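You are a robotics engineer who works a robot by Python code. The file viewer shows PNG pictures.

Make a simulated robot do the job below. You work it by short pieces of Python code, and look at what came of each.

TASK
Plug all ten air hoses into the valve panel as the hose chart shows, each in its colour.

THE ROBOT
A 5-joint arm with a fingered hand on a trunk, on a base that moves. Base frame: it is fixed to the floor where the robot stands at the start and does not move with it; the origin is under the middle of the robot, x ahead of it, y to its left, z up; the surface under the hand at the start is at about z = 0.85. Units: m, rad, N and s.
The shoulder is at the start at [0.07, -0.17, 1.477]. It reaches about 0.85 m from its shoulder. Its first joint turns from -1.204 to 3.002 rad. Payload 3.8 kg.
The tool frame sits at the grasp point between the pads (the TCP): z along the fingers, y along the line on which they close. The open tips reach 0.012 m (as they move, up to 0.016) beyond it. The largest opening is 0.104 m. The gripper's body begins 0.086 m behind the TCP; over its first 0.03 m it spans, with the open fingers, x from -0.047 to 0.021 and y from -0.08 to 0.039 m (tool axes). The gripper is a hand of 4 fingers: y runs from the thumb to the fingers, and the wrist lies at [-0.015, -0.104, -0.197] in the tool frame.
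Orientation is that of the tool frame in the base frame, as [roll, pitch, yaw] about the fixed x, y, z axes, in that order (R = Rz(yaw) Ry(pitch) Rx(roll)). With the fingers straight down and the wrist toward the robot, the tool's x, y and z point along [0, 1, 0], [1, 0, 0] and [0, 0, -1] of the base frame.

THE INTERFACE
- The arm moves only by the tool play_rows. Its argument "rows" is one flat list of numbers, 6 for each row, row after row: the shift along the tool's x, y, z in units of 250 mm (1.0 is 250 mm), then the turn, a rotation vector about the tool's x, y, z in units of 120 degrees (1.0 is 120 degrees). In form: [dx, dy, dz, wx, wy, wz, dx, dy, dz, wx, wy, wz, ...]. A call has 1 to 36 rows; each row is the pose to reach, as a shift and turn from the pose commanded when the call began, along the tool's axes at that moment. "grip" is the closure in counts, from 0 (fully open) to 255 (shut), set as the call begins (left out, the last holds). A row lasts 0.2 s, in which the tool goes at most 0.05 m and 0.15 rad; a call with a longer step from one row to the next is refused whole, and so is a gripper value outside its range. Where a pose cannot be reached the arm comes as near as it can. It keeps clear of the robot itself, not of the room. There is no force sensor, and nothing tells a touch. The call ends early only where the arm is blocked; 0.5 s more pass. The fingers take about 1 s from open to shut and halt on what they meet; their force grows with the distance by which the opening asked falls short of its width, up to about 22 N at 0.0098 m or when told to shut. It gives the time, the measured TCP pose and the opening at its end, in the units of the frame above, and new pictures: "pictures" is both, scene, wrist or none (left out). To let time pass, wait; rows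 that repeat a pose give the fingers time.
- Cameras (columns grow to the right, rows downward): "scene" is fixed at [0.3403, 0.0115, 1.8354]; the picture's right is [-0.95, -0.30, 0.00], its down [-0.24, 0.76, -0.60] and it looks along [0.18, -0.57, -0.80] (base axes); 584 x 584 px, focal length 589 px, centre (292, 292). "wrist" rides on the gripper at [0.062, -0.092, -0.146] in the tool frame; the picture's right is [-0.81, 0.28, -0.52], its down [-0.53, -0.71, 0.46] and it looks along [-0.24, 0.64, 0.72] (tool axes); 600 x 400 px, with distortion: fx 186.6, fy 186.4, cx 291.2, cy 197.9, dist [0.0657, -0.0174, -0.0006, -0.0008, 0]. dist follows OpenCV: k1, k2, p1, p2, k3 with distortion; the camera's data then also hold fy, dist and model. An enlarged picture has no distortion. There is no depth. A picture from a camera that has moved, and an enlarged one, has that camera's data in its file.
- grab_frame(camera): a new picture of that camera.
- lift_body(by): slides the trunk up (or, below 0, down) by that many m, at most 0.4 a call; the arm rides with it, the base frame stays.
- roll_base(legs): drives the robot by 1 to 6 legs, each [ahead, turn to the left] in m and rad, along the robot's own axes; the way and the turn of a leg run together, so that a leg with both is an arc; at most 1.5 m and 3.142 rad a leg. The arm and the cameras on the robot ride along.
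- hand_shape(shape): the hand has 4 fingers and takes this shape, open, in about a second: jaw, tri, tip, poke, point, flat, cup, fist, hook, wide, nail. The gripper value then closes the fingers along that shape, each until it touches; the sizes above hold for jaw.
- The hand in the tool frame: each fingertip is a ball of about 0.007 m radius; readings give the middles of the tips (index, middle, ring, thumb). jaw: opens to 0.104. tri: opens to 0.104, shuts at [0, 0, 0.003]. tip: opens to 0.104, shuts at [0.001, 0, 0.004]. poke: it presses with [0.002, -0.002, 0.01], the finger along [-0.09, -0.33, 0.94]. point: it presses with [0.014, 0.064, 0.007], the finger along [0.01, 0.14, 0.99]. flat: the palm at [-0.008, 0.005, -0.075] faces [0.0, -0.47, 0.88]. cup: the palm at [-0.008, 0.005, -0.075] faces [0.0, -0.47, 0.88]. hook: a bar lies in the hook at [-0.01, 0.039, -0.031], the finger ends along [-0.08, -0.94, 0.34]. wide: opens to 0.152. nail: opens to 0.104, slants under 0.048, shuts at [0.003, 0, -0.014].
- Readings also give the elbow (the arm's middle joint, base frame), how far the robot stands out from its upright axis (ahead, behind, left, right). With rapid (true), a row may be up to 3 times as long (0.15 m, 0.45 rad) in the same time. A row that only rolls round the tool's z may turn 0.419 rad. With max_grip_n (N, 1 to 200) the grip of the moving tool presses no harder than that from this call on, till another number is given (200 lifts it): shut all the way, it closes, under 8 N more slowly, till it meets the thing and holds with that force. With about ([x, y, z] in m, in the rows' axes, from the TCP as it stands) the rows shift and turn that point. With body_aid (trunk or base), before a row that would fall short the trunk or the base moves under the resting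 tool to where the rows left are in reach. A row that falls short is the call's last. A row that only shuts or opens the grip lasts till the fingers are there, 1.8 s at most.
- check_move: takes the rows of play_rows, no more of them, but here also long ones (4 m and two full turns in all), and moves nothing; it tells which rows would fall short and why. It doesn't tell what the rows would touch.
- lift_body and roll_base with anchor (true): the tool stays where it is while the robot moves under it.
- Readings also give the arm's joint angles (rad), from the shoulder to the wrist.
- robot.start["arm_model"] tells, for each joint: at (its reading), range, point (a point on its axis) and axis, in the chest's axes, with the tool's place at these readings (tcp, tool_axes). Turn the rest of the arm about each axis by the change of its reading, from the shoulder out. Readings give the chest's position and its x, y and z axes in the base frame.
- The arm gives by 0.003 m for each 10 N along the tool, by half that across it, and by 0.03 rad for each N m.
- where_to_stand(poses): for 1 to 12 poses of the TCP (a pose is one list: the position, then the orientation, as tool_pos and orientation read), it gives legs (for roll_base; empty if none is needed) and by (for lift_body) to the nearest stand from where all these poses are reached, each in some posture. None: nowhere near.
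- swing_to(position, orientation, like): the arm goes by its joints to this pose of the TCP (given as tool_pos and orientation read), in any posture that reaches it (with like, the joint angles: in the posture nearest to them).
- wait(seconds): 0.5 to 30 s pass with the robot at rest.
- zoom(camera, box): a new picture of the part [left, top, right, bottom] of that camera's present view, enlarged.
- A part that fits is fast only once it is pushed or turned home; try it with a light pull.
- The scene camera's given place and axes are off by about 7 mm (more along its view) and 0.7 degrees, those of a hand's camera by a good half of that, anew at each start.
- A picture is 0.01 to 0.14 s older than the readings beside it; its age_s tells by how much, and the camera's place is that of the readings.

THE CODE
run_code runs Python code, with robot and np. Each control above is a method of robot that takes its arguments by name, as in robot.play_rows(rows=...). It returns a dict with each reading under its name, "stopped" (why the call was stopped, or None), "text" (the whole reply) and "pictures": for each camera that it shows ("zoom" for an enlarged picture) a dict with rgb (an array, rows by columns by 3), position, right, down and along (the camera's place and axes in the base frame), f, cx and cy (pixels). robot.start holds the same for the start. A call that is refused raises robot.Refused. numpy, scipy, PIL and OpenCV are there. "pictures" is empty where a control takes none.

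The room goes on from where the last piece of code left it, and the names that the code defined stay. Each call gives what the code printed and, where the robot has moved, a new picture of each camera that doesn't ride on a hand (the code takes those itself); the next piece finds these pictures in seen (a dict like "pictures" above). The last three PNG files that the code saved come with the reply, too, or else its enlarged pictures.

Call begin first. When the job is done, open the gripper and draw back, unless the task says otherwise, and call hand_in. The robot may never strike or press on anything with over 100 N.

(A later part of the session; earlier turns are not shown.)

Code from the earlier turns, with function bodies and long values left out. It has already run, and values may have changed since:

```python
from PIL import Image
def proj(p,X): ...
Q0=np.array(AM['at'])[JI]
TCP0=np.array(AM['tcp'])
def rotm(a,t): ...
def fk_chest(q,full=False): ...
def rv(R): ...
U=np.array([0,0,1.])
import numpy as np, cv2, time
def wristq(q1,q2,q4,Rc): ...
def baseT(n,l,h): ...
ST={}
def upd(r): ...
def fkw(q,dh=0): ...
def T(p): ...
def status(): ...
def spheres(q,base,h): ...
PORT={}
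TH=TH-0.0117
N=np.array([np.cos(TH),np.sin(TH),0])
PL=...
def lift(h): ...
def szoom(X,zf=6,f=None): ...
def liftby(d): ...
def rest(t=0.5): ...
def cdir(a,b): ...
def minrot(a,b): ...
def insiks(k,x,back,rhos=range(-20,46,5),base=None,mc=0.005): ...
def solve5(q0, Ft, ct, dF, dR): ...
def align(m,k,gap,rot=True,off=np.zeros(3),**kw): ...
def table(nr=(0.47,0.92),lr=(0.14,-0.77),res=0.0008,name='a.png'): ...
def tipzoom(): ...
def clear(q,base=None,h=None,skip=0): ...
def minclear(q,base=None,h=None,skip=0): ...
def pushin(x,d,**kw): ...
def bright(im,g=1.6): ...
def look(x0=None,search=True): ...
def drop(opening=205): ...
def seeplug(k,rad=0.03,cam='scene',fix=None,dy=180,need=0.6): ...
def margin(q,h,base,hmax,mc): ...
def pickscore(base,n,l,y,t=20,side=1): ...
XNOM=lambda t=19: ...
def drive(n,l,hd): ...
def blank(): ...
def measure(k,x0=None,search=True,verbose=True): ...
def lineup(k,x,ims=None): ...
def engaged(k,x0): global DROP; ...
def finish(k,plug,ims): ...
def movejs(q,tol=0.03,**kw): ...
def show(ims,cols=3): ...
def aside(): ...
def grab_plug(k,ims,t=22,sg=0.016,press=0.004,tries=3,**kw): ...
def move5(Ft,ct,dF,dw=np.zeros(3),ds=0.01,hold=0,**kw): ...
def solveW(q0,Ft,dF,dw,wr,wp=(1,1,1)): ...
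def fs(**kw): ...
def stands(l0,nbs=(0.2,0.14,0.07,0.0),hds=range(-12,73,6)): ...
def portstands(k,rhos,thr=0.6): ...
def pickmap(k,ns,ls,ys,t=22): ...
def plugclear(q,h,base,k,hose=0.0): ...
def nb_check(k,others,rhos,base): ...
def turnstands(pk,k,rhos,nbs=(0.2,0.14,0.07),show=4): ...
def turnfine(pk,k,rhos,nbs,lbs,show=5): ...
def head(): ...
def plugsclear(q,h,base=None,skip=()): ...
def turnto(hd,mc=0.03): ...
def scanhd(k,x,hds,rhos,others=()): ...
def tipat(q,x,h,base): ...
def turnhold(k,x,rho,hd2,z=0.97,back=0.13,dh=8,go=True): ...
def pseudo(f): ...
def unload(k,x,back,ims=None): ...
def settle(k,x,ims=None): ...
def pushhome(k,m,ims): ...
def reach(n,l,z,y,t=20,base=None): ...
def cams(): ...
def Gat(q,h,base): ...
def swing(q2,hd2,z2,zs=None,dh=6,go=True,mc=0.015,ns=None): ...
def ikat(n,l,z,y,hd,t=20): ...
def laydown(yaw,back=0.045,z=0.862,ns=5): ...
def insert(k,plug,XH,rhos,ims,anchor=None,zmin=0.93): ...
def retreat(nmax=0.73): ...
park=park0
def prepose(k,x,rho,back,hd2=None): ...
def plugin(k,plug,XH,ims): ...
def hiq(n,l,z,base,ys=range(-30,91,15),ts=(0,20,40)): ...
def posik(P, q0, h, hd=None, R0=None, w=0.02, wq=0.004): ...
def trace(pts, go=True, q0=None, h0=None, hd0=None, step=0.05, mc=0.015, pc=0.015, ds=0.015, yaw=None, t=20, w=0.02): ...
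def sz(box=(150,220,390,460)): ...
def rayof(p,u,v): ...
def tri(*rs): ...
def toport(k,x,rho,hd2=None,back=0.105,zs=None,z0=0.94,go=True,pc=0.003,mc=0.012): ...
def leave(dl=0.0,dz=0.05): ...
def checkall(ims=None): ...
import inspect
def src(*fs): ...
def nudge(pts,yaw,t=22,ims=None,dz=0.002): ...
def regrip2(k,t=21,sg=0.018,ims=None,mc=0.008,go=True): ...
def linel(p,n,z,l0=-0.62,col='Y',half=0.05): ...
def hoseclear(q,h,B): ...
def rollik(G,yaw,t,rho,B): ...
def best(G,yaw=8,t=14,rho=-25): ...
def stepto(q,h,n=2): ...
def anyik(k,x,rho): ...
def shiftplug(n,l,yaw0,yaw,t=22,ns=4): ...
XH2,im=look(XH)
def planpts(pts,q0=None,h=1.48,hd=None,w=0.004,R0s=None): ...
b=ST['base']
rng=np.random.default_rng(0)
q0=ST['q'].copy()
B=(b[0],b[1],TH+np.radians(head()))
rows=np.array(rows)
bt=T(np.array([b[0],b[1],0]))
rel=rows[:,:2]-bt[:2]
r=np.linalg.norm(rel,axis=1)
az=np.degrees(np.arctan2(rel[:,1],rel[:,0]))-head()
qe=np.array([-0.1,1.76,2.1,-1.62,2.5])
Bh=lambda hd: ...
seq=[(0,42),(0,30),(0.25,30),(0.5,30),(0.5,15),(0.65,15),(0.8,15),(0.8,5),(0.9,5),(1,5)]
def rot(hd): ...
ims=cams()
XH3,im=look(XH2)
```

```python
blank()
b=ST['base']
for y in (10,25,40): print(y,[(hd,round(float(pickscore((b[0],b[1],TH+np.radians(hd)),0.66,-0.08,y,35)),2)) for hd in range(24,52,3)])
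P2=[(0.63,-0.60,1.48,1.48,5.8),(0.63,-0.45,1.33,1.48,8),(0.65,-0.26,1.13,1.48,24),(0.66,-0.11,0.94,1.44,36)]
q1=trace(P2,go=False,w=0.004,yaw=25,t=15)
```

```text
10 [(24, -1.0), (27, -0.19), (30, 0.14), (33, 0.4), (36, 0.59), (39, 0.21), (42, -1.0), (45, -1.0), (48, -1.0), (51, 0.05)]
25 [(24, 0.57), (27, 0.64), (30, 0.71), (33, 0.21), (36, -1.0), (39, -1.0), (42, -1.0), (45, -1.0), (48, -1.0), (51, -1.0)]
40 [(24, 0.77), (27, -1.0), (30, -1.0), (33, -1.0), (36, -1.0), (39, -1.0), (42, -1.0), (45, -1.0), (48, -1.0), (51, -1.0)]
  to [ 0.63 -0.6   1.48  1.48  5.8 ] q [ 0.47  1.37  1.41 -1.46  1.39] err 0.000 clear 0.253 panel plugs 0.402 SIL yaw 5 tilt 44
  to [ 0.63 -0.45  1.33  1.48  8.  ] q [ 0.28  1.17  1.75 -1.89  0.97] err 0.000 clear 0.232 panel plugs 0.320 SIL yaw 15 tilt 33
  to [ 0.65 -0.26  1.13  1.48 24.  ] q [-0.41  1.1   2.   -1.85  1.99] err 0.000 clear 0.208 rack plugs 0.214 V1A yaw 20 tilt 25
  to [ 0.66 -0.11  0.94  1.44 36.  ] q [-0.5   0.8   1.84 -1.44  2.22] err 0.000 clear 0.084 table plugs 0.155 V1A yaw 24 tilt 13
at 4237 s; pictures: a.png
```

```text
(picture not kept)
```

```python
blank()
ims=[]
trace([(0.63,-0.60,1.49,1.48,5.8)],w=0.004,step=0.08,ds=0.02)
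robot.wait(seconds=1.0); ims.append(cams()[0])
trace([(0.63,-0.45,1.33,1.48,8),(0.65,-0.26,1.13,1.48,24)],w=0.004,yaw=12,t=15,step=0.08,ds=0.02)
ims.append(cams()[0]); print(ST['w'])
show(ims)
```

```text
to [ 0.63 -0.6   1.49  1.48  5.8 ] q [-0.1   1.65  1.47 -1.48  2.47] err 0.000 clear 0.253 panel plugs 0.402 SIL yaw 11 tilt 69
  to [ 0.63 -0.45  1.33  1.48  8.  ] q [ 0.03  1.29  1.86 -1.89  1.81] err 0.000 clear 0.247 panel plugs 0.324 SIL yaw 3 tilt 39
  to [ 0.65 -0.26  1.13  1.48 24.  ] q [-0.43  1.09  2.01 -1.86  2.19] err 0.000 clear 0.208 rack plugs 0.213 V1A yaw 15 tilt 26
0.0048
at 4271 s; pictures: scene, a.png
```

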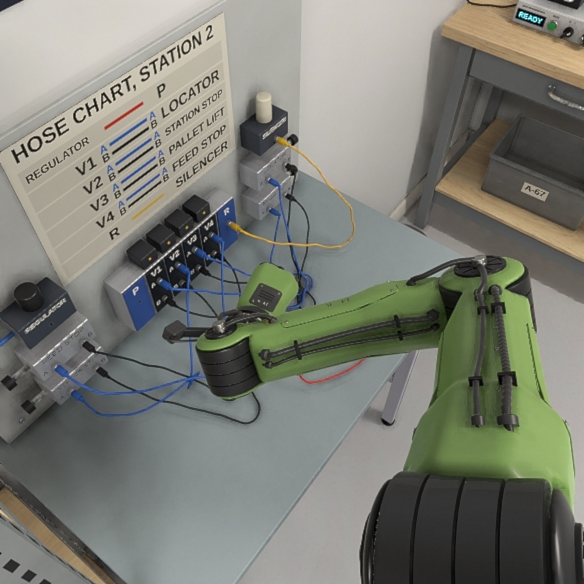

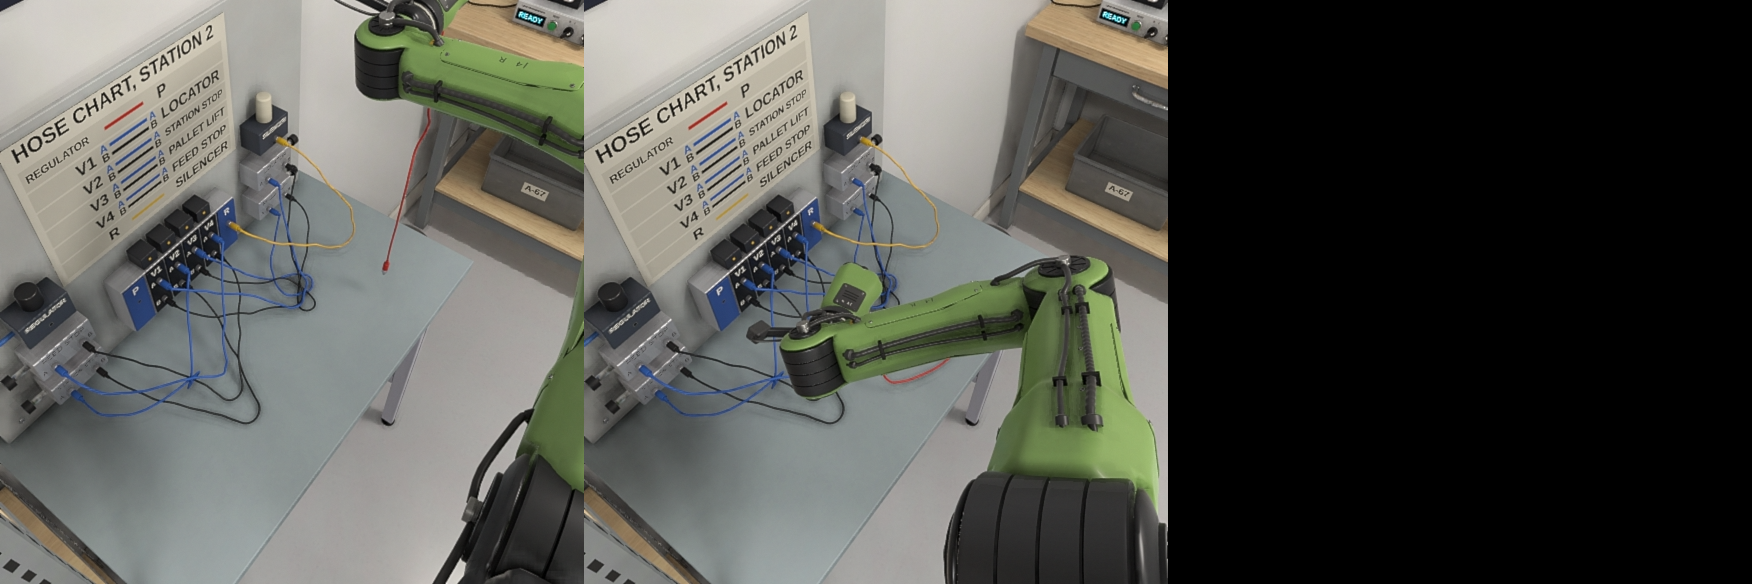

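```python
blank()
ims=[cams()[1]]
trace([(0.69,-0.17,1.05,1.48,32),(0.69,-0.08,0.93,1.43,39)],w=0.01,yaw=12,t=15,step=0.06,ds=0.02,mc=0.01)
ims+=cams(); print(ST['w'])
show(ims)
```

```text
to [ 0.69 -0.17  1.05  1.48 32.  ] q [-0.42  0.92  1.88 -1.64  2.34] err 0.000 clear 0.155 rack plugs 0.145 V1A yaw 15 tilt 22
  to [ 0.69 -0.08  0.93  1.43 39.  ] q [-0.36  0.73  1.76 -1.58  2.33] err 0.000 clear 0.075 table plugs 0.124 FDB yaw 13 tilt 16
0.0042
at 4286 s; pictures: scene, a.png
```

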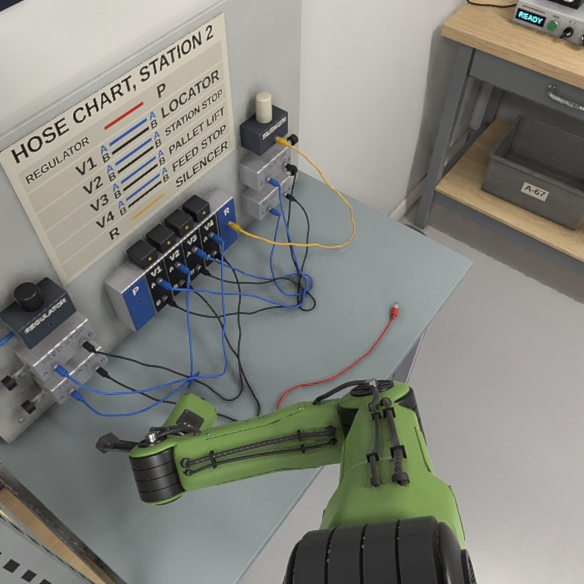

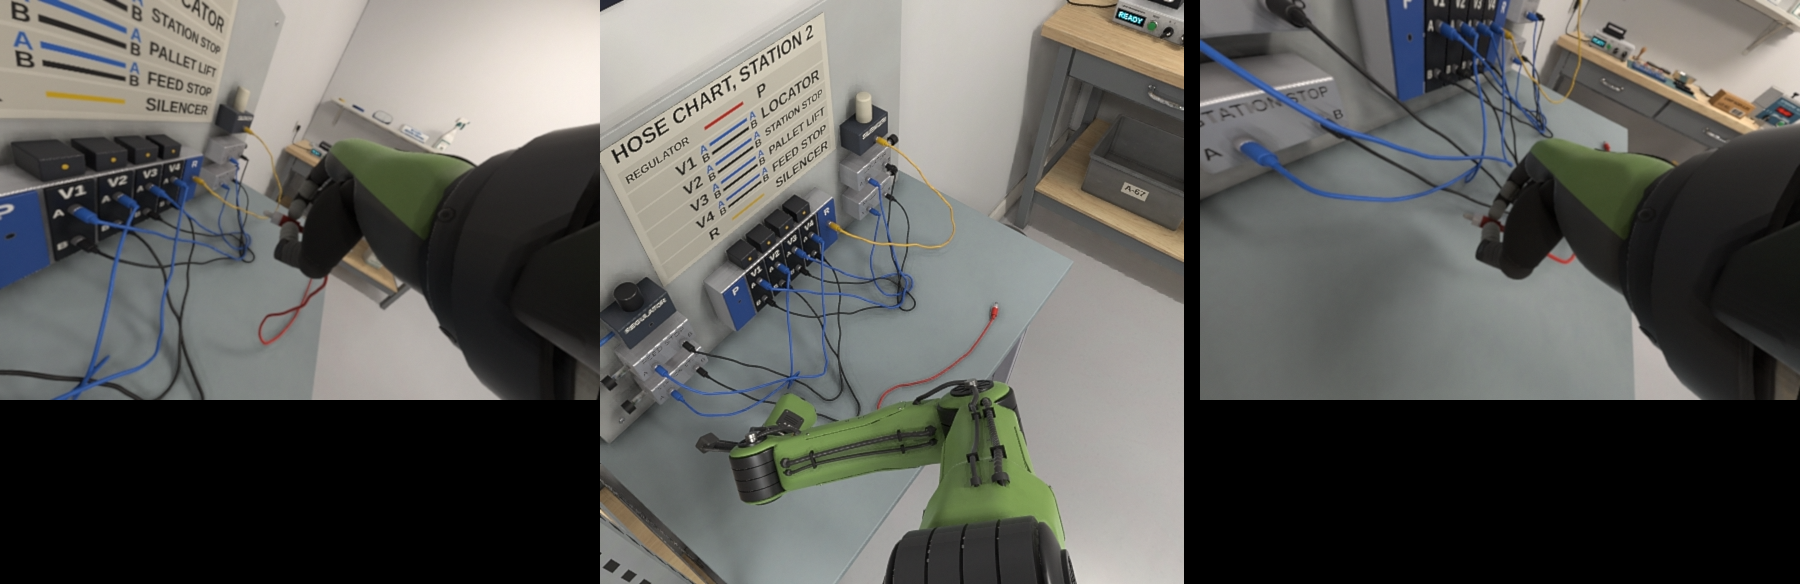

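```python
blank()
ims=[]
trace([(0.70,-0.06,0.872,1.385,41)],w=0.02,yaw=15,t=15,step=0.04,ds=0.02,mc=0.002)
ims.append(bright(tipzoom()['rgb'][:300,50:450],1.3))
drop(200); rest(); liftby(0.05); ims.append(cams()[1])
park(); turnto(5)
show(ims)
im=table((0.47,0.90),(0.10,-0.65),0.0006,'b.png')
```

```text
to [ 0.7  -0.06  0.87  1.38 41.  ] q [-0.34  0.72  1.71 -1.53  2.31] err 0.000 clear 0.017 table plugs 0.115 STB yaw 15 tilt 15
tcp(T) [ 0.3918 -0.432   1.0047] q [-1.002  1.302  1.904 -1.255  2.206] h 1.470 base(T) [0.1403 0.1298] hd 4.2 w 0.0233
at 4302 s; pictures: scene, a.png, b.png
```

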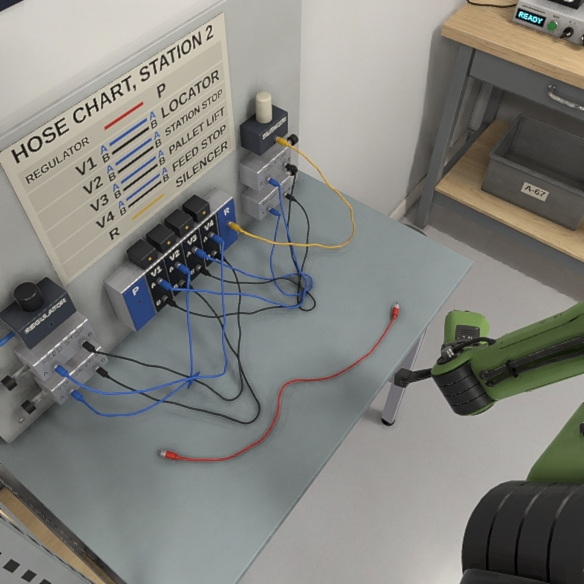

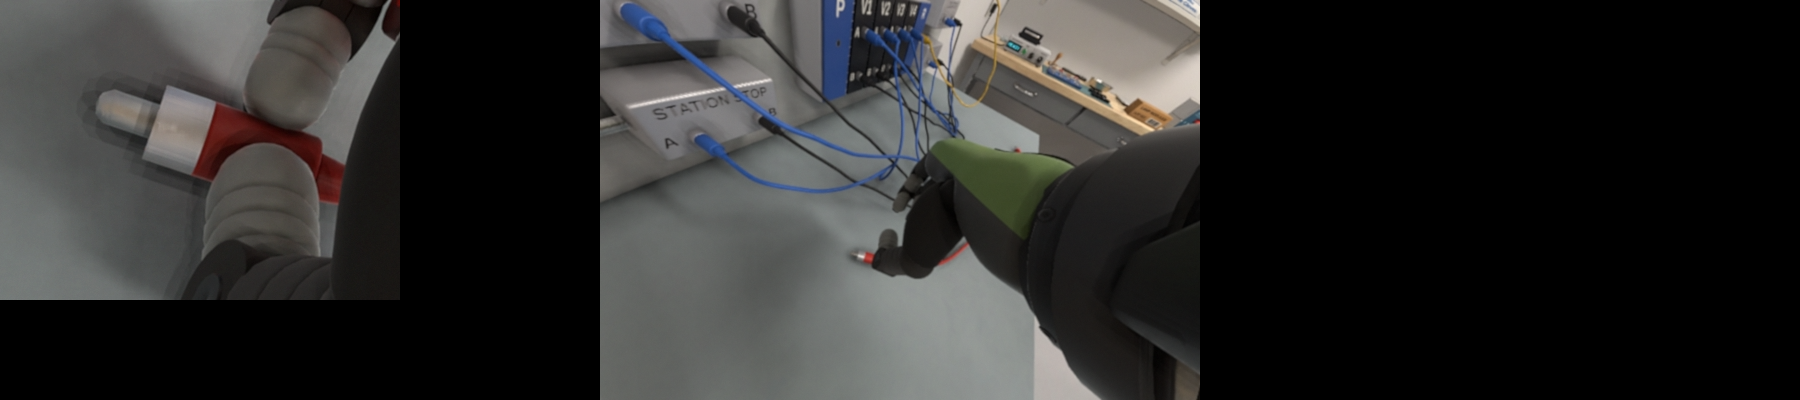

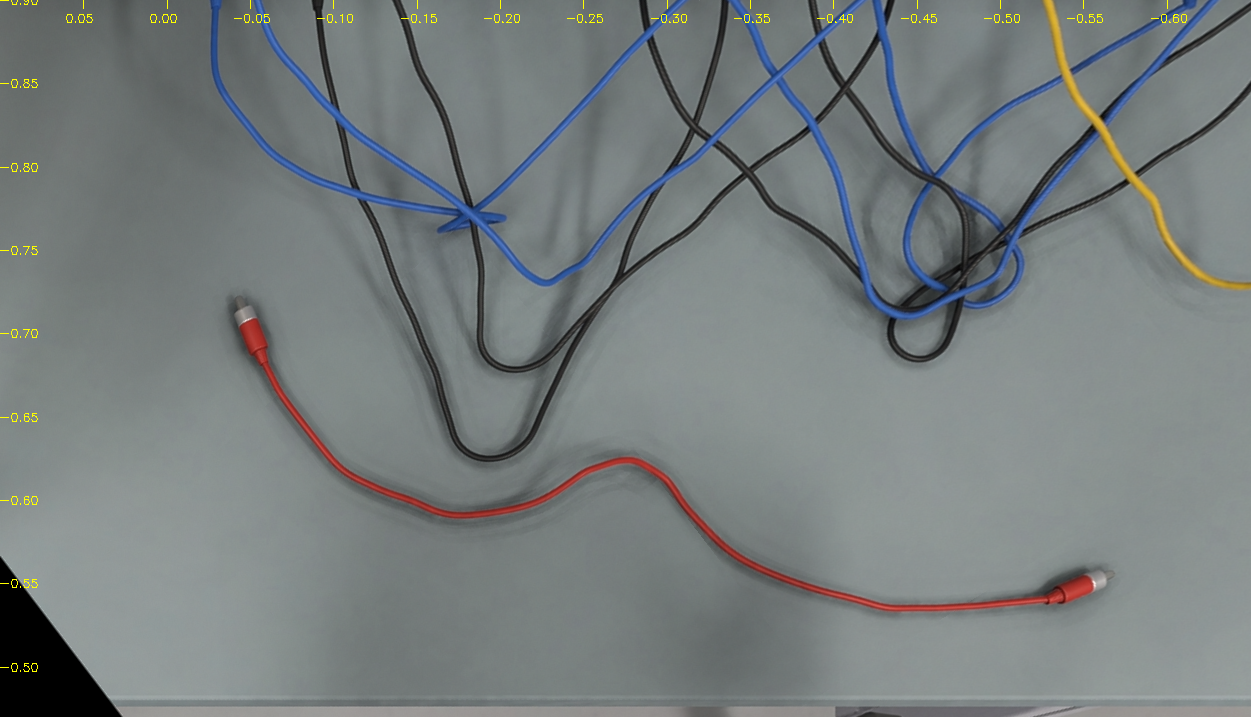

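```python
blank()
PL['R1b']=(0.696,-0.052,22); seeplug('R1b',0.015); n,l,y=PL['R1b']
P_,r_=spheres(ST['q'],ST['base'],ST['cp'][2]); p0,R0=fkw(ST['q'],0)[:2]
loc_=(P_-p0)@R0
for i in range(len(r_)):
    if np.linalg.norm(loc_[i])<0.21: print(i,(loc_[i]*1000).round(0),round(r_[i]*1000,1))
Xc=p0+R0@np.array([0.062,-0.092,-0.146]); ps=szoom(Xc); im=ps['rgb'].copy()
for i in range(len(r_)):
    if np.linalg.norm(P_[i]-Xc)<0.05:
        u,v=proj(ps,P_[i])[0]; rr=r_[i]*ps['f']/((P_[i]-ps['position'])@ps['along']); cv2.circle(im,(int(u),int(v)),int(rr),(255,0,255),1)
for ax,c in ((cdir(np.radians(25),0),(0,255,0)),):
    for d in (0,0.01,0.02,0.03):
        u,v=proj(ps,Xc+R0@ax*d)[0]; cv2.circle(im,(int(u),int(v)),3,c,-1)
print(T(R0@cdir(np.radians(25),0)).round(2), T((Xc-ps['position'])/np.linalg.norm(Xc-ps['position'])).round(2))
Image.fromarray(im).save('b.png')
res=[]; x=XNOM(30)
for nb in (0.0,0.04,0.07,0.11,0.14):
    for lb in np.arange(0.0,0.31,0.05):
        a=[(min(0.9,round(float(margin(q,h,baseT(nb,lb,np.radians(hd)),1.48,0.003)),2)),hd) for hd in range(27,66,3) for rho,q,h in insiks('P',x,0.0,rhos=[-18],base=baseT(nb,lb,np.radians(hd)),mc=0.001) if q[2]>0.75]
        p_=[(min(0.9,round(float(pickscore(baseT(nb,lb,np.radians(hd)),n,l,y,35)),2)),hd) for hd in range(15,66,3)]
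        if a: 
            s=max((min(u[0],v[0]),-abs(u[1]-v[1]),v[1],u[1]) for u in a for v in p_); res.append((s,nb,round(float(lb),2)))
res.sort(reverse=True); print(res[:10])
```

```text
R1b scene (0.6962,-0.0514,21.4) det 2.07 rms 0.10 used 0.93
0 [  3.  15. -14.] 9.0
1 [  3. -15. -14.] 9.0
2 [  3.  36. -17.] 9.0
3 [  3. -40. -21.] 10.0
4 [-18.  20. -35.] 14.0
5 [  0.  45. -40.] 14.0
6 [  0. -45. -52.] 15.0
7 [-15.  25. -65.] 28.0
8 [  0. -35. -75.] 24.0
9 [ -12.  -15. -100.] 38.0
10 [ -12.  -50. -125.] 40.0
11 [  61. -102. -154.] 19.0
12 [  30.  -85. -150.] 15.0
13 [ -15.  -75. -160.] 45.0
[ 0.8   0.22 -0.55] [ 0.12 -0.49 -0.86]
[]
at 4302 s; pictures: a.png, b.png
```

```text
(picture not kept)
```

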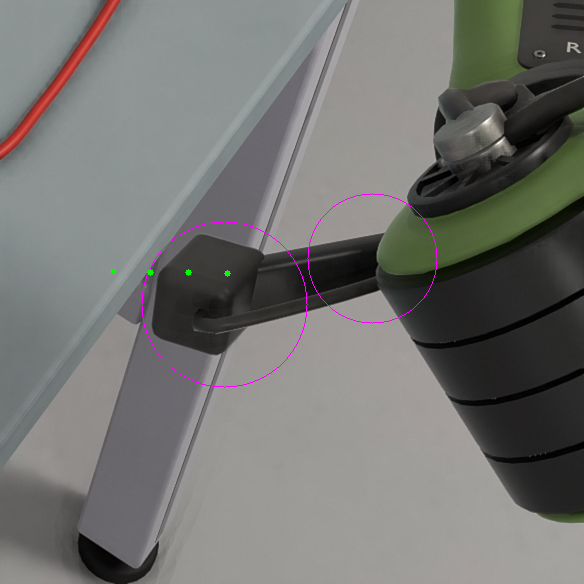

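```python
blank()
import types, dis
def gl(f):
    s=set()
    def rec(co):
        for i in dis.get_instructions(co):
            if i.opname in('LOAD_GLOBAL','LOAD_NAME'): s.add(i.argval)
        for k_ in co.co_consts:
            if isinstance(k_,types.CodeType): rec(k_)
    rec(f.__code__); return s
use={}
for name,f_2 in list(globals().items()):
    if isinstance(f_2,types.FunctionType) and f_2.__globals__ is globals():
        for g_2 in gl(f_2):
            if g_2 in globals() and not callable(globals()[g_2]) and not isinstance(globals()[g_2],types.ModuleType): use.setdefault(g_2,[]).append(name)
print({k_:(v_ if len(v_)<4 else len(v_)) for k_,v_ in use.items()})
```

```text
{'Q0': ['fk_chest', 'ik6', 'allik'], 'JA': ['fk_chest'], 'R0': ['fk_chest'], 'JP': ['fk_chest'], 'TCP0': ['fk_chest'], 'QR': 11, 'N': 45, 'U': 27, 'L': 27, 'rng': ['allik'], 'FA': ['arm3'], 'UA': ['arm3'], 'RZ0': ['wristq'], 'W_T': ['ikall'], 'HS': ['ikall'], 'A_T': ['ikall'], 'SH': ['ikall'], 'TH': 14, 'JI': ['upd'], 'ST': 77, 'robot': 19, 'HR': ['spheres'], 'HP': ['spheres'], 'TM': ['clear'], 'BOX': ['clear', 'legsclear'], 'CAM_R': ['camof'], 'CAM_T': ['camof', 'nearkeys'], 'VIEWS': ['takeview', 'BA'], 'GC': ['takeview'], 'NAMES': ['BA'], 'PORT': 29, 'PIXOFF': ['rectify'], 'SZ': ['fitscene'], 'SE': ['sgrab', 'topview', 'szoom'], 'HE': 6, 'DROP': ['plugedges'], 'ZP': 6, 'HOSEBOX': ['legsclear'], 'G_T': 20, 'LM': ['fitfix', 'loc'], 'SC': ['f_'], 'PL': 6, 'CAMC_R': ['intool', 'toolpose'], 'CAMC_T': ['intool', 'toolpose', 'debias'], 'GH': 9, 'TT': ['fithand'], 'CUR': 6, 'QPARK': 4, 'FREE': ['nearkeys', 'loc', 'pushhome'], 'SG': ['hoverfix'], 'NF': ['approach'], 'TH_': ['matchlm'], 'RES': ['matchlm'], 'TPL': ['matchlm'], 'SHP': ['setshape'], 'BODY': ['setshape'], 'RN': ['_pe'], 'RB': ['_pe'], 'RR':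 ['_pe'], 'TIPC': ['_pe'], 'QASIDE': ['aside'], 'DONE': ['finish', 'plugsclear', 'checkall'], 'PS': ['portstands', 'pickmap'], 'XN': ['nb_check'], 'UP': ['hoseclear'], 'XH2': ['planpts'], 'b': ['Bh']}
at 4302 s; pictures: a.png
```

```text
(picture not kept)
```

```python
blank()
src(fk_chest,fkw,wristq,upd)
am=robot.start['arm_model']; print(am.keys() if isinstance(am,dict) else type(am)); print(am['tool_axes'],am['tcp'],TCP0,Q0)
```

```text
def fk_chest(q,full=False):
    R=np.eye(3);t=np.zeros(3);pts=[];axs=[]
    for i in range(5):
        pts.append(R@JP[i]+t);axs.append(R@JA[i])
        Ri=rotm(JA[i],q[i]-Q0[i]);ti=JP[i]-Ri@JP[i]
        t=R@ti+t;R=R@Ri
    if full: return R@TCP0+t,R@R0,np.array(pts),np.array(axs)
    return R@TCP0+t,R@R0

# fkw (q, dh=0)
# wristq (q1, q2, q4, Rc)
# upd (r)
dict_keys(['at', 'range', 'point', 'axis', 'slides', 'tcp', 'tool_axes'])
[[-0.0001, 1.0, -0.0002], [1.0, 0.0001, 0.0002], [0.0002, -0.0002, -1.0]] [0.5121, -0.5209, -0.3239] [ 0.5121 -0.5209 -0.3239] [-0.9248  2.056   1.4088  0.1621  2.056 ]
at 4302 s; pictures: a.png
```

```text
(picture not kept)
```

```python
blank()
uu_,_,vv_=np.linalg.svd(np.array(am['tool_axes']).T); R0=uu_@vv_
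pp_,RR_=fkw(ST['q'],0)[:2]; print('model vs measured: deg',np.degrees(np.linalg.norm(rv(RR_@ST['R'].T))).round(3), ST.keys())
print('pos',(pp_-np.array(ST['r']['tool_pos'])).round(4) if 'tool_pos' in ST['r'] else None)
def search():
    res=[]; x=XNOM(30); n,l,y=PL['R1b']
    for nb in (0.0,0.04,0.07,0.11,0.14):
        for lb in np.arange(0.0,0.31,0.05):
            a=[(min(0.9,round(float(margin(q,h,baseT(nb,lb,np.radians(hd)),1.48,0.003)),2)),hd) for hd in range(27,66,3) for rho,q,h in insiks('P',x,0.0,rhos=[-18],base=baseT(nb,lb,np.radians(hd)),mc=0.001) if q[2]>0.75]
            p_=[(min(0.9,round(float(pickscore(baseT(nb,lb,np.radians(hd)),n,l,y,35)),2)),hd) for hd in range(15,66,3)]
            if a: 
                s=max((min(u[0],v[0]),-abs(u[1]-v[1]),v[1],u[1]) for u in a for v in p_); res.append((s,nb,round(float(lb),2)))
    res.sort(reverse=True); print(res[:12])
search()
```

```text
model vs measured: deg 0.072 dict_keys(['r', 'p', 'R', 'q', 'cp', 'cR', 'base', 'w', 'cov', 'li', 'fx', 'x0', 'lastim', 'cmd', 'xi', 'm'])
pos [-0.0007 -0.      0.0003]
[((0.9, 0, 60, 60), 0.0, 0.0), ((0.9, 0, 57, 57), 0.0, 0.05), ((0.9, 0, 54, 54), 0.07, 0.0), ((0.9, 0, 51, 51), 0.04, 0.05), ((0.9, 0, 48, 48), 0.07, 0.05), ((0.9, 0, 48, 48), 0.04, 0.1), ((0.9, 0, 45, 45), 0.07, 0.1), ((0.9, 0, 45, 45), 0.04, 0.15), ((0.9, 0, 42, 42), 0.11, 0.1), ((0.9, 0, 42, 42), 0.07, 0.15), ((0.9, 0, 39, 39), 0.07, 0.2), ((0.9, 0, 33, 33), 0.11, 0.2)]
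at 4302 s; pictures: a.png
```

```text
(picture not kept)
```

```python
blank()
drive(0.07,0.12,45)
b=ST['base']
print([(hd,round(float(pickscore((b[0],b[1],TH+np.radians(hd)),*PL['R1b'],35)),2)) for hd in range(41,52,2)])
scanhd('P',XNOM(31),[43,45,47,49],[-22,-18],others=['V1A','FDB'])
```

```text
legs [[0.0, 0.066], [-0.071, 0.0], [0.0, 0.646]] 0.1145237073560261
tcp(T) [ 0.6281 -0.1393  1.0047] q [-0.997  1.297  1.902 -1.255  2.199] h 1.471 base(T) [0.0686 0.1201] hd 45.2 w 0.0233
[(41, 1.0), (43, 1.0), (45, 0.87), (47, 0.64), (49, 0.43), (51, 0.21)]
43 -22 [ 0.25  1.21  1.27 -1.62  1.99] 1.17 m 0.84 ('reg', 0.019) [('V1A', 0.0031), ('FDB', 0.0315)]
43 -18 [ 0.21  1.13  1.18 -1.51  2.09] 1.239 m 1.00 ('reg', 0.019) [('V1A', 0.0009), ('FDB', 0.0371)]
45 -22 [ 0.12  1.17  1.18 -1.52  2.14] 1.239 m 1.00 ('reg', 0.019) [('V1A', 0.0031), ('FDB', 0.0315)]
45 -18 [ 0.13  1.1   1.1  -1.43  2.18] 1.283 m 1.00 ('reg', 0.019) [('V1A', 0.0009), ('FDB', 0.0371)]
47 -22 [ 0.05  1.14  1.1  -1.45  2.22] 1.279 m 1.00 ('reg', 0.019) [('V1A', 0.003), ('FDB', 0.0315)]
47 -18 [ 0.08  1.09  1.02 -1.36  2.24] 1.315 m 1.00 ('reg', 0.019) [('V1A', 0.0009), ('FDB', 0.0371)]
49 -22 [ 0.01  1.12  1.03 -1.38  2.28] 1.309 m 1.00 ('reg', 0.019) [('V1A', 0.003), ('FDB', 0.0315)]
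49 -18 [ 0.05  1.07  0.94 -1.29  2.29] 1.341 m 1.00 ('reg', 0.019) [('V1A', 0.0009), ('FDB', 0.0371)]
at 4305 s; pictures: scene, a.png
```

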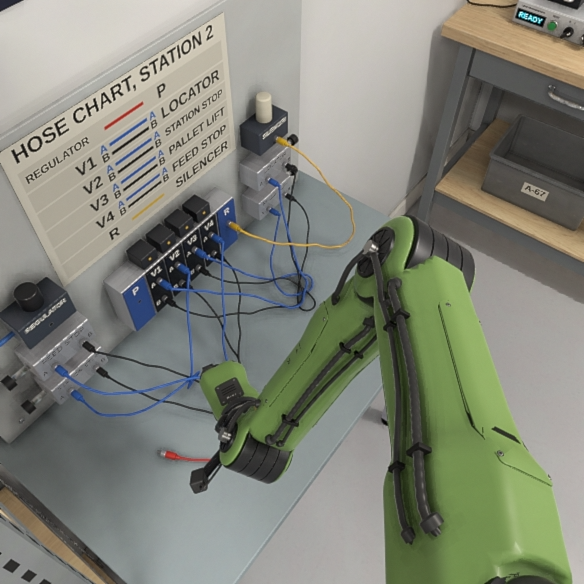

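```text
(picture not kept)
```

```python
blank()
ims=[]
try:
    XH=grab_plug('R1b',ims,t=36,opening=204)
    xm=XH.copy(); xm[3]=np.radians(31)
    toport('P',xm,-20,zs=1.02,z0=0.97,pc=-0.004)
    XH2,im=look(XH); ims.append(im); ims+=cams()
finally: show(ims[-6:])
```

```text
pick R1b [-0.57  1.03  1.84 -1.31  2.78] 1.292 ('table', -0.0) ('table', 0.045)
  refit [-0.   0.1] 0.5 rms 0.08 used 0.78
  err [ -0.1  -0.2 -19. ] [-0.1 -0.3  0.6] loc 7
  down [ 3.  -2.9 -3.5] [[0.0033, 0.017, -0.0143], [0.0033, -0.017, -0.0149]]
  width 0.007 0.0061
  F [17.2 -4.  -4.2] pitch 28.9 side -8.0 grip at -15.8 off y 0.2 out -0.9 rms 0.06 used 0.77 sd [0.2 0.4 0.7 0.9 0.7]
  F [17.2 -3.7 -4.1] pitch 28.9 side -5.0 grip at -15.9 off y -0.3 out -0.8 rms 0.06 used 0.76 sd [0.2 0.4 0.6 0.9 0.6]
toport P h 1.219 back 0.090 [-0.1   1.25  1.39 -1.76  2.3 ]
  hd 45 h 1.403 clear 0.103 plugs 0.084 FDB G [ 0.7  -0.05  0.97] .. [ 0.74 -0.11  1.02]
  hd 45 h 1.332 clear 0.105 plugs 0.069 FDB G [ 0.74 -0.11  1.02] .. [ 0.77 -0.16  1.02]
  hd 45 h 1.218 clear 0.096 plugs 0.047 FDA G [ 0.77 -0.16  1.02] .. [ 0.78 -0.2   0.99]
tcp(T) [ 0.7817 -0.2075  0.9788] q [-0.347  1.316  1.566 -1.922  2.443] h 1.221 base(T) [0.0681 0.1191] hd 45.2 w 0.0049
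  F [17.  -3.6 -3.8] pitch 26.4 side -6.0 grip at -15.9 off y 0.0 out 0.2 rms 0.08 used 0.79 sd [0.2 0.4 0.6 0.7 0.5]
at 4335 s; pictures: scene, a.png
```

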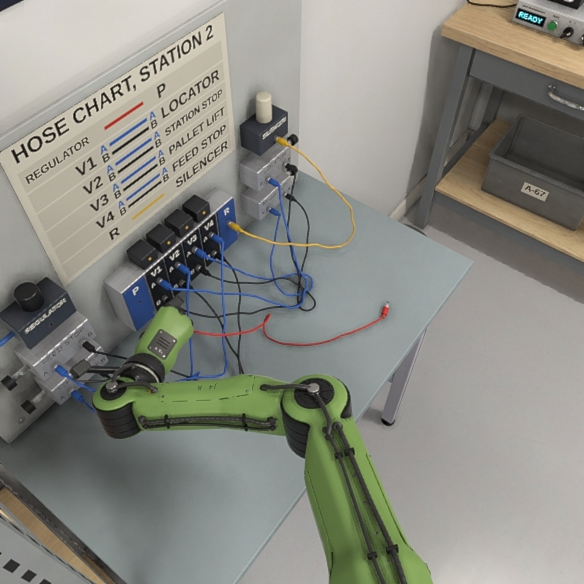

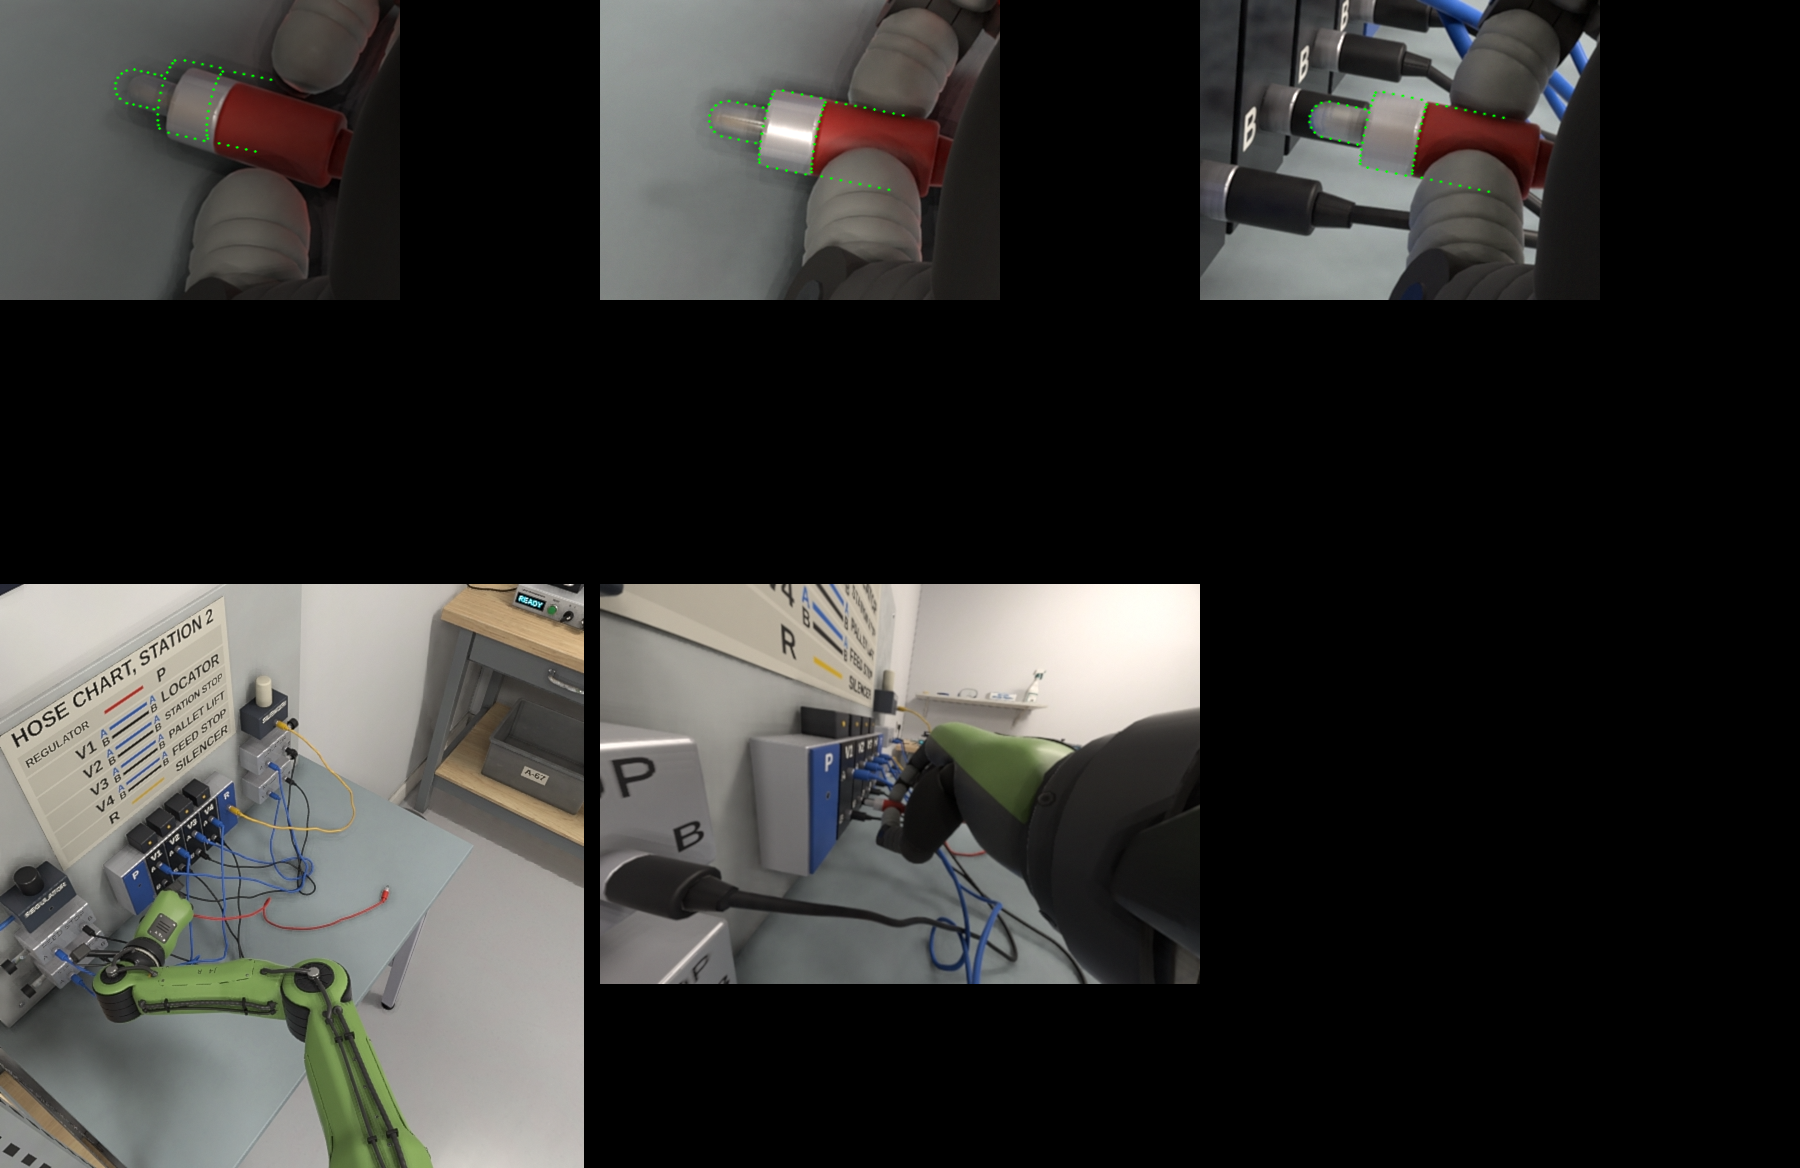

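```python
blank()
def homeclear(x,t_h,s_h,rho,extra=0.0):
    xx=x.copy(); 
    G_=x[:3]-0.016*cdir(*x[3:]); xx[3:]=np.radians([t_h,s_h]); xx[:3]=G_+(0.016-extra)*cdir(*xx[3:])
    s=insiks('P',xx,0.0,rhos=[rho],mc=-1)
    if not s: return None
    _,q,h=max(s,key=lambda s_:-abs(s_[2]-1.28)); B=ST['base']; c=clear(q,B,h,9)
    return 'h %.3f reg %d cylL %d isl %d'%(h,c['reg']*1000,c['cylL']*1000,c['isl']*1000)+''.join(' %s %d'%(o,1000*plugclear(q,h,B,o)[0]) for o in ('V1A','FDA','FDB'))
for t_h,s_h in ((26.4,-6),(29,-3),(31,-3),(31,0),(33,0)):
    for rho in (-22,-18,-14):
        print(t_h,s_h,rho,homeclear(XH2,t_h,s_h,rho))
print(minclear(ST['q'],None,None,9),plugsclear(ST['q'],ST['cp'][2]),ST['cp'][2],ST['q'].round(2))
```

```text
26.4 -6 -22 None
26.4 -6 -18 h 1.196 reg -2 cylL 37 isl 31 V1A 1 FDA 56 FDB 28
26.4 -6 -14 h 1.273 reg -2 cylL 39 isl 31 V1A 0 FDA 65 FDB 34
29 -3 -22 h 1.201 reg 9 cylL 34 isl 35 V1A 3 FDA 54 FDB 27
29 -3 -18 h 1.259 reg 9 cylL 43 isl 35 V1A 1 FDA 62 FDB 32
29 -3 -14 h 1.306 reg 9 cylL 46 isl 34 V1A 0 FDA 71 FDB 39
31 -3 -22 h 1.214 reg 15 cylL 36 isl 37 V1A 3 FDA 56 FDB 28
31 -3 -18 h 1.264 reg 15 cylL 45 isl 36 V1A 1 FDA 63 FDB 33
31 -3 -14 h 1.309 reg 15 cylL 49 isl 36 V1A 0 FDA 72 FDB 39
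31 0 -22 h 1.244 reg 20 cylL 40 isl 37 V1A 3 FDA 58 FDB 32
31 0 -18 h 1.287 reg 20 cylL 48 isl 37 V1A 1 FDA 69 FDB 38
31 0 -14 h 1.327 reg 20 cylL 52 isl 37 V1A 0 FDA 77 FDB 43
33 0 -22 h 1.249 reg 25 cylL 43 isl 39 V1A 3 FDA 58 FDB 33
33 0 -18 h 1.289 reg 25 cylL 50 isl 39 V1A 1 FDA 70 FDB 39
33 0 -14 h 1.327 reg 25 cylL 55 isl 39 V1A 0 FDA 78 FDB 44
('reg', 0.058) (np.float64(0.0146), 'V1A') 1.2145 [-0.1   1.26  1.4  -1.77  2.3 ]
at 4335 s; pictures: a.png
```

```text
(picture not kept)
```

```python
blank()
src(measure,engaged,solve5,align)
print({k_:(np.round(v_,4) if not isinstance(v_,dict) and np.size(v_)<7 else '..') for k_,v_ in ST['m'].items()})
dis.dis(lineup)
```

```text
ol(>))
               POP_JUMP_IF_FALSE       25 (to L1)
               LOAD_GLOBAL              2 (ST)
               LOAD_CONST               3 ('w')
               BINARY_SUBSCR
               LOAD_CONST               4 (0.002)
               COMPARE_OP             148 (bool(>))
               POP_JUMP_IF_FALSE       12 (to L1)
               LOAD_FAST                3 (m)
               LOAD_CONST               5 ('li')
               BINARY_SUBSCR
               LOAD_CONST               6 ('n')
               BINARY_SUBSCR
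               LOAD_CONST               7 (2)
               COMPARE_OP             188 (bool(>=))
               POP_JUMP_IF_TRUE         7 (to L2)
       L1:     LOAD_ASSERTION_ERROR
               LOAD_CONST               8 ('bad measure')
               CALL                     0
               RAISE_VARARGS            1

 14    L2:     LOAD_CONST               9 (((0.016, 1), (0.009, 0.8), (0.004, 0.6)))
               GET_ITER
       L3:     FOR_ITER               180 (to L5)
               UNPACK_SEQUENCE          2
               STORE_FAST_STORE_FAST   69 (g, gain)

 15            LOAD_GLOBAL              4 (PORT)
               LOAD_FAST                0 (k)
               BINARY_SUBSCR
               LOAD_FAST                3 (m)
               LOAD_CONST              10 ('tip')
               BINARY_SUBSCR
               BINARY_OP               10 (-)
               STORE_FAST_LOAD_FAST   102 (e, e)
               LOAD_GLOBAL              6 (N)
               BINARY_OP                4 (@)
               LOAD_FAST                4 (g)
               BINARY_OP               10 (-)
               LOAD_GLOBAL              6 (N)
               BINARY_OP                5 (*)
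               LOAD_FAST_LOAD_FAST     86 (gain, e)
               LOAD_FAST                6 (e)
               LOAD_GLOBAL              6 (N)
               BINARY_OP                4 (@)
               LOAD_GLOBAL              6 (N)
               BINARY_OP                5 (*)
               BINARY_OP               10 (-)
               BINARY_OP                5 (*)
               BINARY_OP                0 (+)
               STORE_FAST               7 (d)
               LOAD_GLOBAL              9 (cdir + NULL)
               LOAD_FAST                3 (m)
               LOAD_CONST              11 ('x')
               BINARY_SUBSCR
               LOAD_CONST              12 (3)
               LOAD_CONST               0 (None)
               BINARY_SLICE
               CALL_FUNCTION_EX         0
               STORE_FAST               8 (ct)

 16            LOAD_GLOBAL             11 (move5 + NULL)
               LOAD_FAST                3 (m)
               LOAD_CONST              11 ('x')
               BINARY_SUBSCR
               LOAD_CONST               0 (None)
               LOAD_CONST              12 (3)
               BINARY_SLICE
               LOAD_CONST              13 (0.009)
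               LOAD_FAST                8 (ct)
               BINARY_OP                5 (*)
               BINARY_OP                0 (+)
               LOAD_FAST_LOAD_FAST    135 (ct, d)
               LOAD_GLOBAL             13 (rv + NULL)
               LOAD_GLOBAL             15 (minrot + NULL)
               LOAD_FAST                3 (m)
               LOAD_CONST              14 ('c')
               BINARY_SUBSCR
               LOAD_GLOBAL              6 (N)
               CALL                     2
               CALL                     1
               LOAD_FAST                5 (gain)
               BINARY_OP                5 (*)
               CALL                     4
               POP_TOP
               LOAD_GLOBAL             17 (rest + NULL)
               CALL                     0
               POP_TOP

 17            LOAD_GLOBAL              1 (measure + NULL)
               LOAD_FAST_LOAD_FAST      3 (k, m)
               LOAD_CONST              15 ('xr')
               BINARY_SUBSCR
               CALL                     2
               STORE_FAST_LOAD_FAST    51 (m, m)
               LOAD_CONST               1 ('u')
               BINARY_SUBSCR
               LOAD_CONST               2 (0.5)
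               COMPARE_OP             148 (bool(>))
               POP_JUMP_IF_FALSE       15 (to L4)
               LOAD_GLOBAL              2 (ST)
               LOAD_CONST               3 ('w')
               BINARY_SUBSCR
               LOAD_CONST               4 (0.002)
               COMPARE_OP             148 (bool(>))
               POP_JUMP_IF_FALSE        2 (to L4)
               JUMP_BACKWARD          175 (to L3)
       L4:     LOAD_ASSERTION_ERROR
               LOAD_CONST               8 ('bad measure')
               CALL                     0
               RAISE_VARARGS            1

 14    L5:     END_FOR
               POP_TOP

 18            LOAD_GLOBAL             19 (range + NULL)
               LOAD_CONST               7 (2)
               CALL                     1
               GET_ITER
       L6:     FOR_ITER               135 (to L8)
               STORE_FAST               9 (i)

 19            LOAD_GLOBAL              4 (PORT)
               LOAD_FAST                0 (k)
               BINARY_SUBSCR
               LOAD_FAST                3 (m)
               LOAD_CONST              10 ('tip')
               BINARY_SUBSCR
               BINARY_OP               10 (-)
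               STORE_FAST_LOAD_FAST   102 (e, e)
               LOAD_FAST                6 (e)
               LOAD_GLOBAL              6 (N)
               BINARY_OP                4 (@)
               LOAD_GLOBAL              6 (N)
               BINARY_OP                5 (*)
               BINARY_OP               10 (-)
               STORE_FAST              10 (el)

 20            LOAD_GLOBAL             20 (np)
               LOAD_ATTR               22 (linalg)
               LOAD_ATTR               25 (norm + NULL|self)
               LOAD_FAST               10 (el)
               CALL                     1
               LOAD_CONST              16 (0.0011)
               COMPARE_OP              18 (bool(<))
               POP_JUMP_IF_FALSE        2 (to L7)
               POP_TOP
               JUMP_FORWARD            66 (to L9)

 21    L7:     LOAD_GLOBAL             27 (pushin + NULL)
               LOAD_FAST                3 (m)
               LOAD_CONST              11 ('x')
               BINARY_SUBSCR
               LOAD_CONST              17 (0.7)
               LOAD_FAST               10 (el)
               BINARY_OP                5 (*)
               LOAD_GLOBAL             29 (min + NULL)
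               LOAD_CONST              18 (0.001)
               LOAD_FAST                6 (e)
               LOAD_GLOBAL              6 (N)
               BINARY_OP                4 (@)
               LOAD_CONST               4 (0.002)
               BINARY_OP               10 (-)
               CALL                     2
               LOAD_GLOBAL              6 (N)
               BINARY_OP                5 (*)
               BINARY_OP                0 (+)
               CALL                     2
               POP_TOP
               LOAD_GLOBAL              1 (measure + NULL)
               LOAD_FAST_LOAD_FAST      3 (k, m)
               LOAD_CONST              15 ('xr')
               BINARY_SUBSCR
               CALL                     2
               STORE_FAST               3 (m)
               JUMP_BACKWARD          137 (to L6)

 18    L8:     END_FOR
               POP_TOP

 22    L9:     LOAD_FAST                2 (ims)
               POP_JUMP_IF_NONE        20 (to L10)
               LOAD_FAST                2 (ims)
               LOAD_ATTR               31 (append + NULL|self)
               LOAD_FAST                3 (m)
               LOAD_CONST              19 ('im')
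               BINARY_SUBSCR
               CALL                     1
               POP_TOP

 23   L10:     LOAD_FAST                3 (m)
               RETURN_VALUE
at 4335 s; pictures: a.png
```

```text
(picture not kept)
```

```python
blank()
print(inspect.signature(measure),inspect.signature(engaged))
def prepose2(k,x,t_h,s_h,rho):
    xx=x.copy(); G_=x[:3]-0.016*cdir(*x[3:]); xx[3:]=np.radians([t_h,s_h]); xx[:3]=G_+0.016*cdir(*xx[3:]); ch=cdir(*xx[3:])
    _,q,h=max(insiks(k,xx,0.0,rhos=[rho],mc=0.003),key=lambda s:margin(s[1],s[2],ST['base'],1.48,0.003))
    for s in range(3): q=solve5(q,xx[:3],ch,-0.015*N,np.eye(3))
    print(q.round(2),h,minclear(q,None,h,9)); stepto(q,h,2); return xx
def lineup2(k,x,ch,ims):
    m=measure(k,x); assert m['u']>0.5 and m['li']['n']>=2,'bad measure'
    for g,gain in ((0.018,1),(0.009,0.8),(0.004,0.6)):
        e=PORT[k]-m['tip']; d=(e@N-g)*N+gain*(e-(e@N)*N); ct=cdir(*m['x'][3:])
        move5(m['x'][:3]+0.009*ct,ch,d,rv(minrot(ST['R']@ch,N))*gain); rest(); m=measure(k,m['xr']); ST['m']=m
        print('   ',minclear(ST['q'],None,None,9),plugsclear(ST['q'],ST['cp'][2]))
        assert m['u']>0.5 and ST['w']>0.002,'bad measure'
    for i in range(2):
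        e=PORT[k]-m['tip']; el=e-(e@N)*N
        if np.linalg.norm(el)<0.0011: break
        pushin(m['x'],0.7*el+min(0.001,e@N-0.002)*N); m=measure(k,m['xr']); ST['m']=m
    ims.append(m['im']); return m
ims=[]
try:
    XHH=prepose2('P',XH2,31,-2,-19); CH=cdir(*XHH[3:])
    m=lineup2('P',XH2,CH,ims)
    qq=ST['q']
    for s in range(3): qq=solve5(qq,XHH[:3],CH,((PORT['P']-m['F'])@N+0.004)/3*N,np.eye(3))
    print('home+4mm',minclear(qq,None,None,9),plugsclear(qq,ST['cp'][2]))
finally:
    ims+=[cams()[1],sz([60,280,220,440])]; show(ims)
```

```text
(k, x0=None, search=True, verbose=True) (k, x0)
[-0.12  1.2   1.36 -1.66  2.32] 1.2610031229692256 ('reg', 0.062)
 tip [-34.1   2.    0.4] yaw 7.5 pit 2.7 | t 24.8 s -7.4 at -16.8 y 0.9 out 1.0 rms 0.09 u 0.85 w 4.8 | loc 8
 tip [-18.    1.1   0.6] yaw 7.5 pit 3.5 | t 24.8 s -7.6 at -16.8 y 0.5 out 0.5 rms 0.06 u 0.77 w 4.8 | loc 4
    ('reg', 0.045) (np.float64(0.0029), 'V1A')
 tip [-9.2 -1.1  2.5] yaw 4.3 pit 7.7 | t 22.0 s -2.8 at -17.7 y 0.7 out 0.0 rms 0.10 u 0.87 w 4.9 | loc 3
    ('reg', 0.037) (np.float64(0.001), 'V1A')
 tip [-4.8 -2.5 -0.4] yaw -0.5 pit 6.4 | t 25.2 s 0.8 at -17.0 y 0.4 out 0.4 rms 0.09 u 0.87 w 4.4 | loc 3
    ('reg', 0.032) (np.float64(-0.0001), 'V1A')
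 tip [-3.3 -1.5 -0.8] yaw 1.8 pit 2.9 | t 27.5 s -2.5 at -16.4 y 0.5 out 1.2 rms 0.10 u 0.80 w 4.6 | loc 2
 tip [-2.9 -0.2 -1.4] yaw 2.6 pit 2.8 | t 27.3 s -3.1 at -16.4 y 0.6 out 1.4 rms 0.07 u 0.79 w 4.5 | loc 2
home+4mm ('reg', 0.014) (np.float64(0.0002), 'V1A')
at 4346 s; pictures: scene, a.png
```

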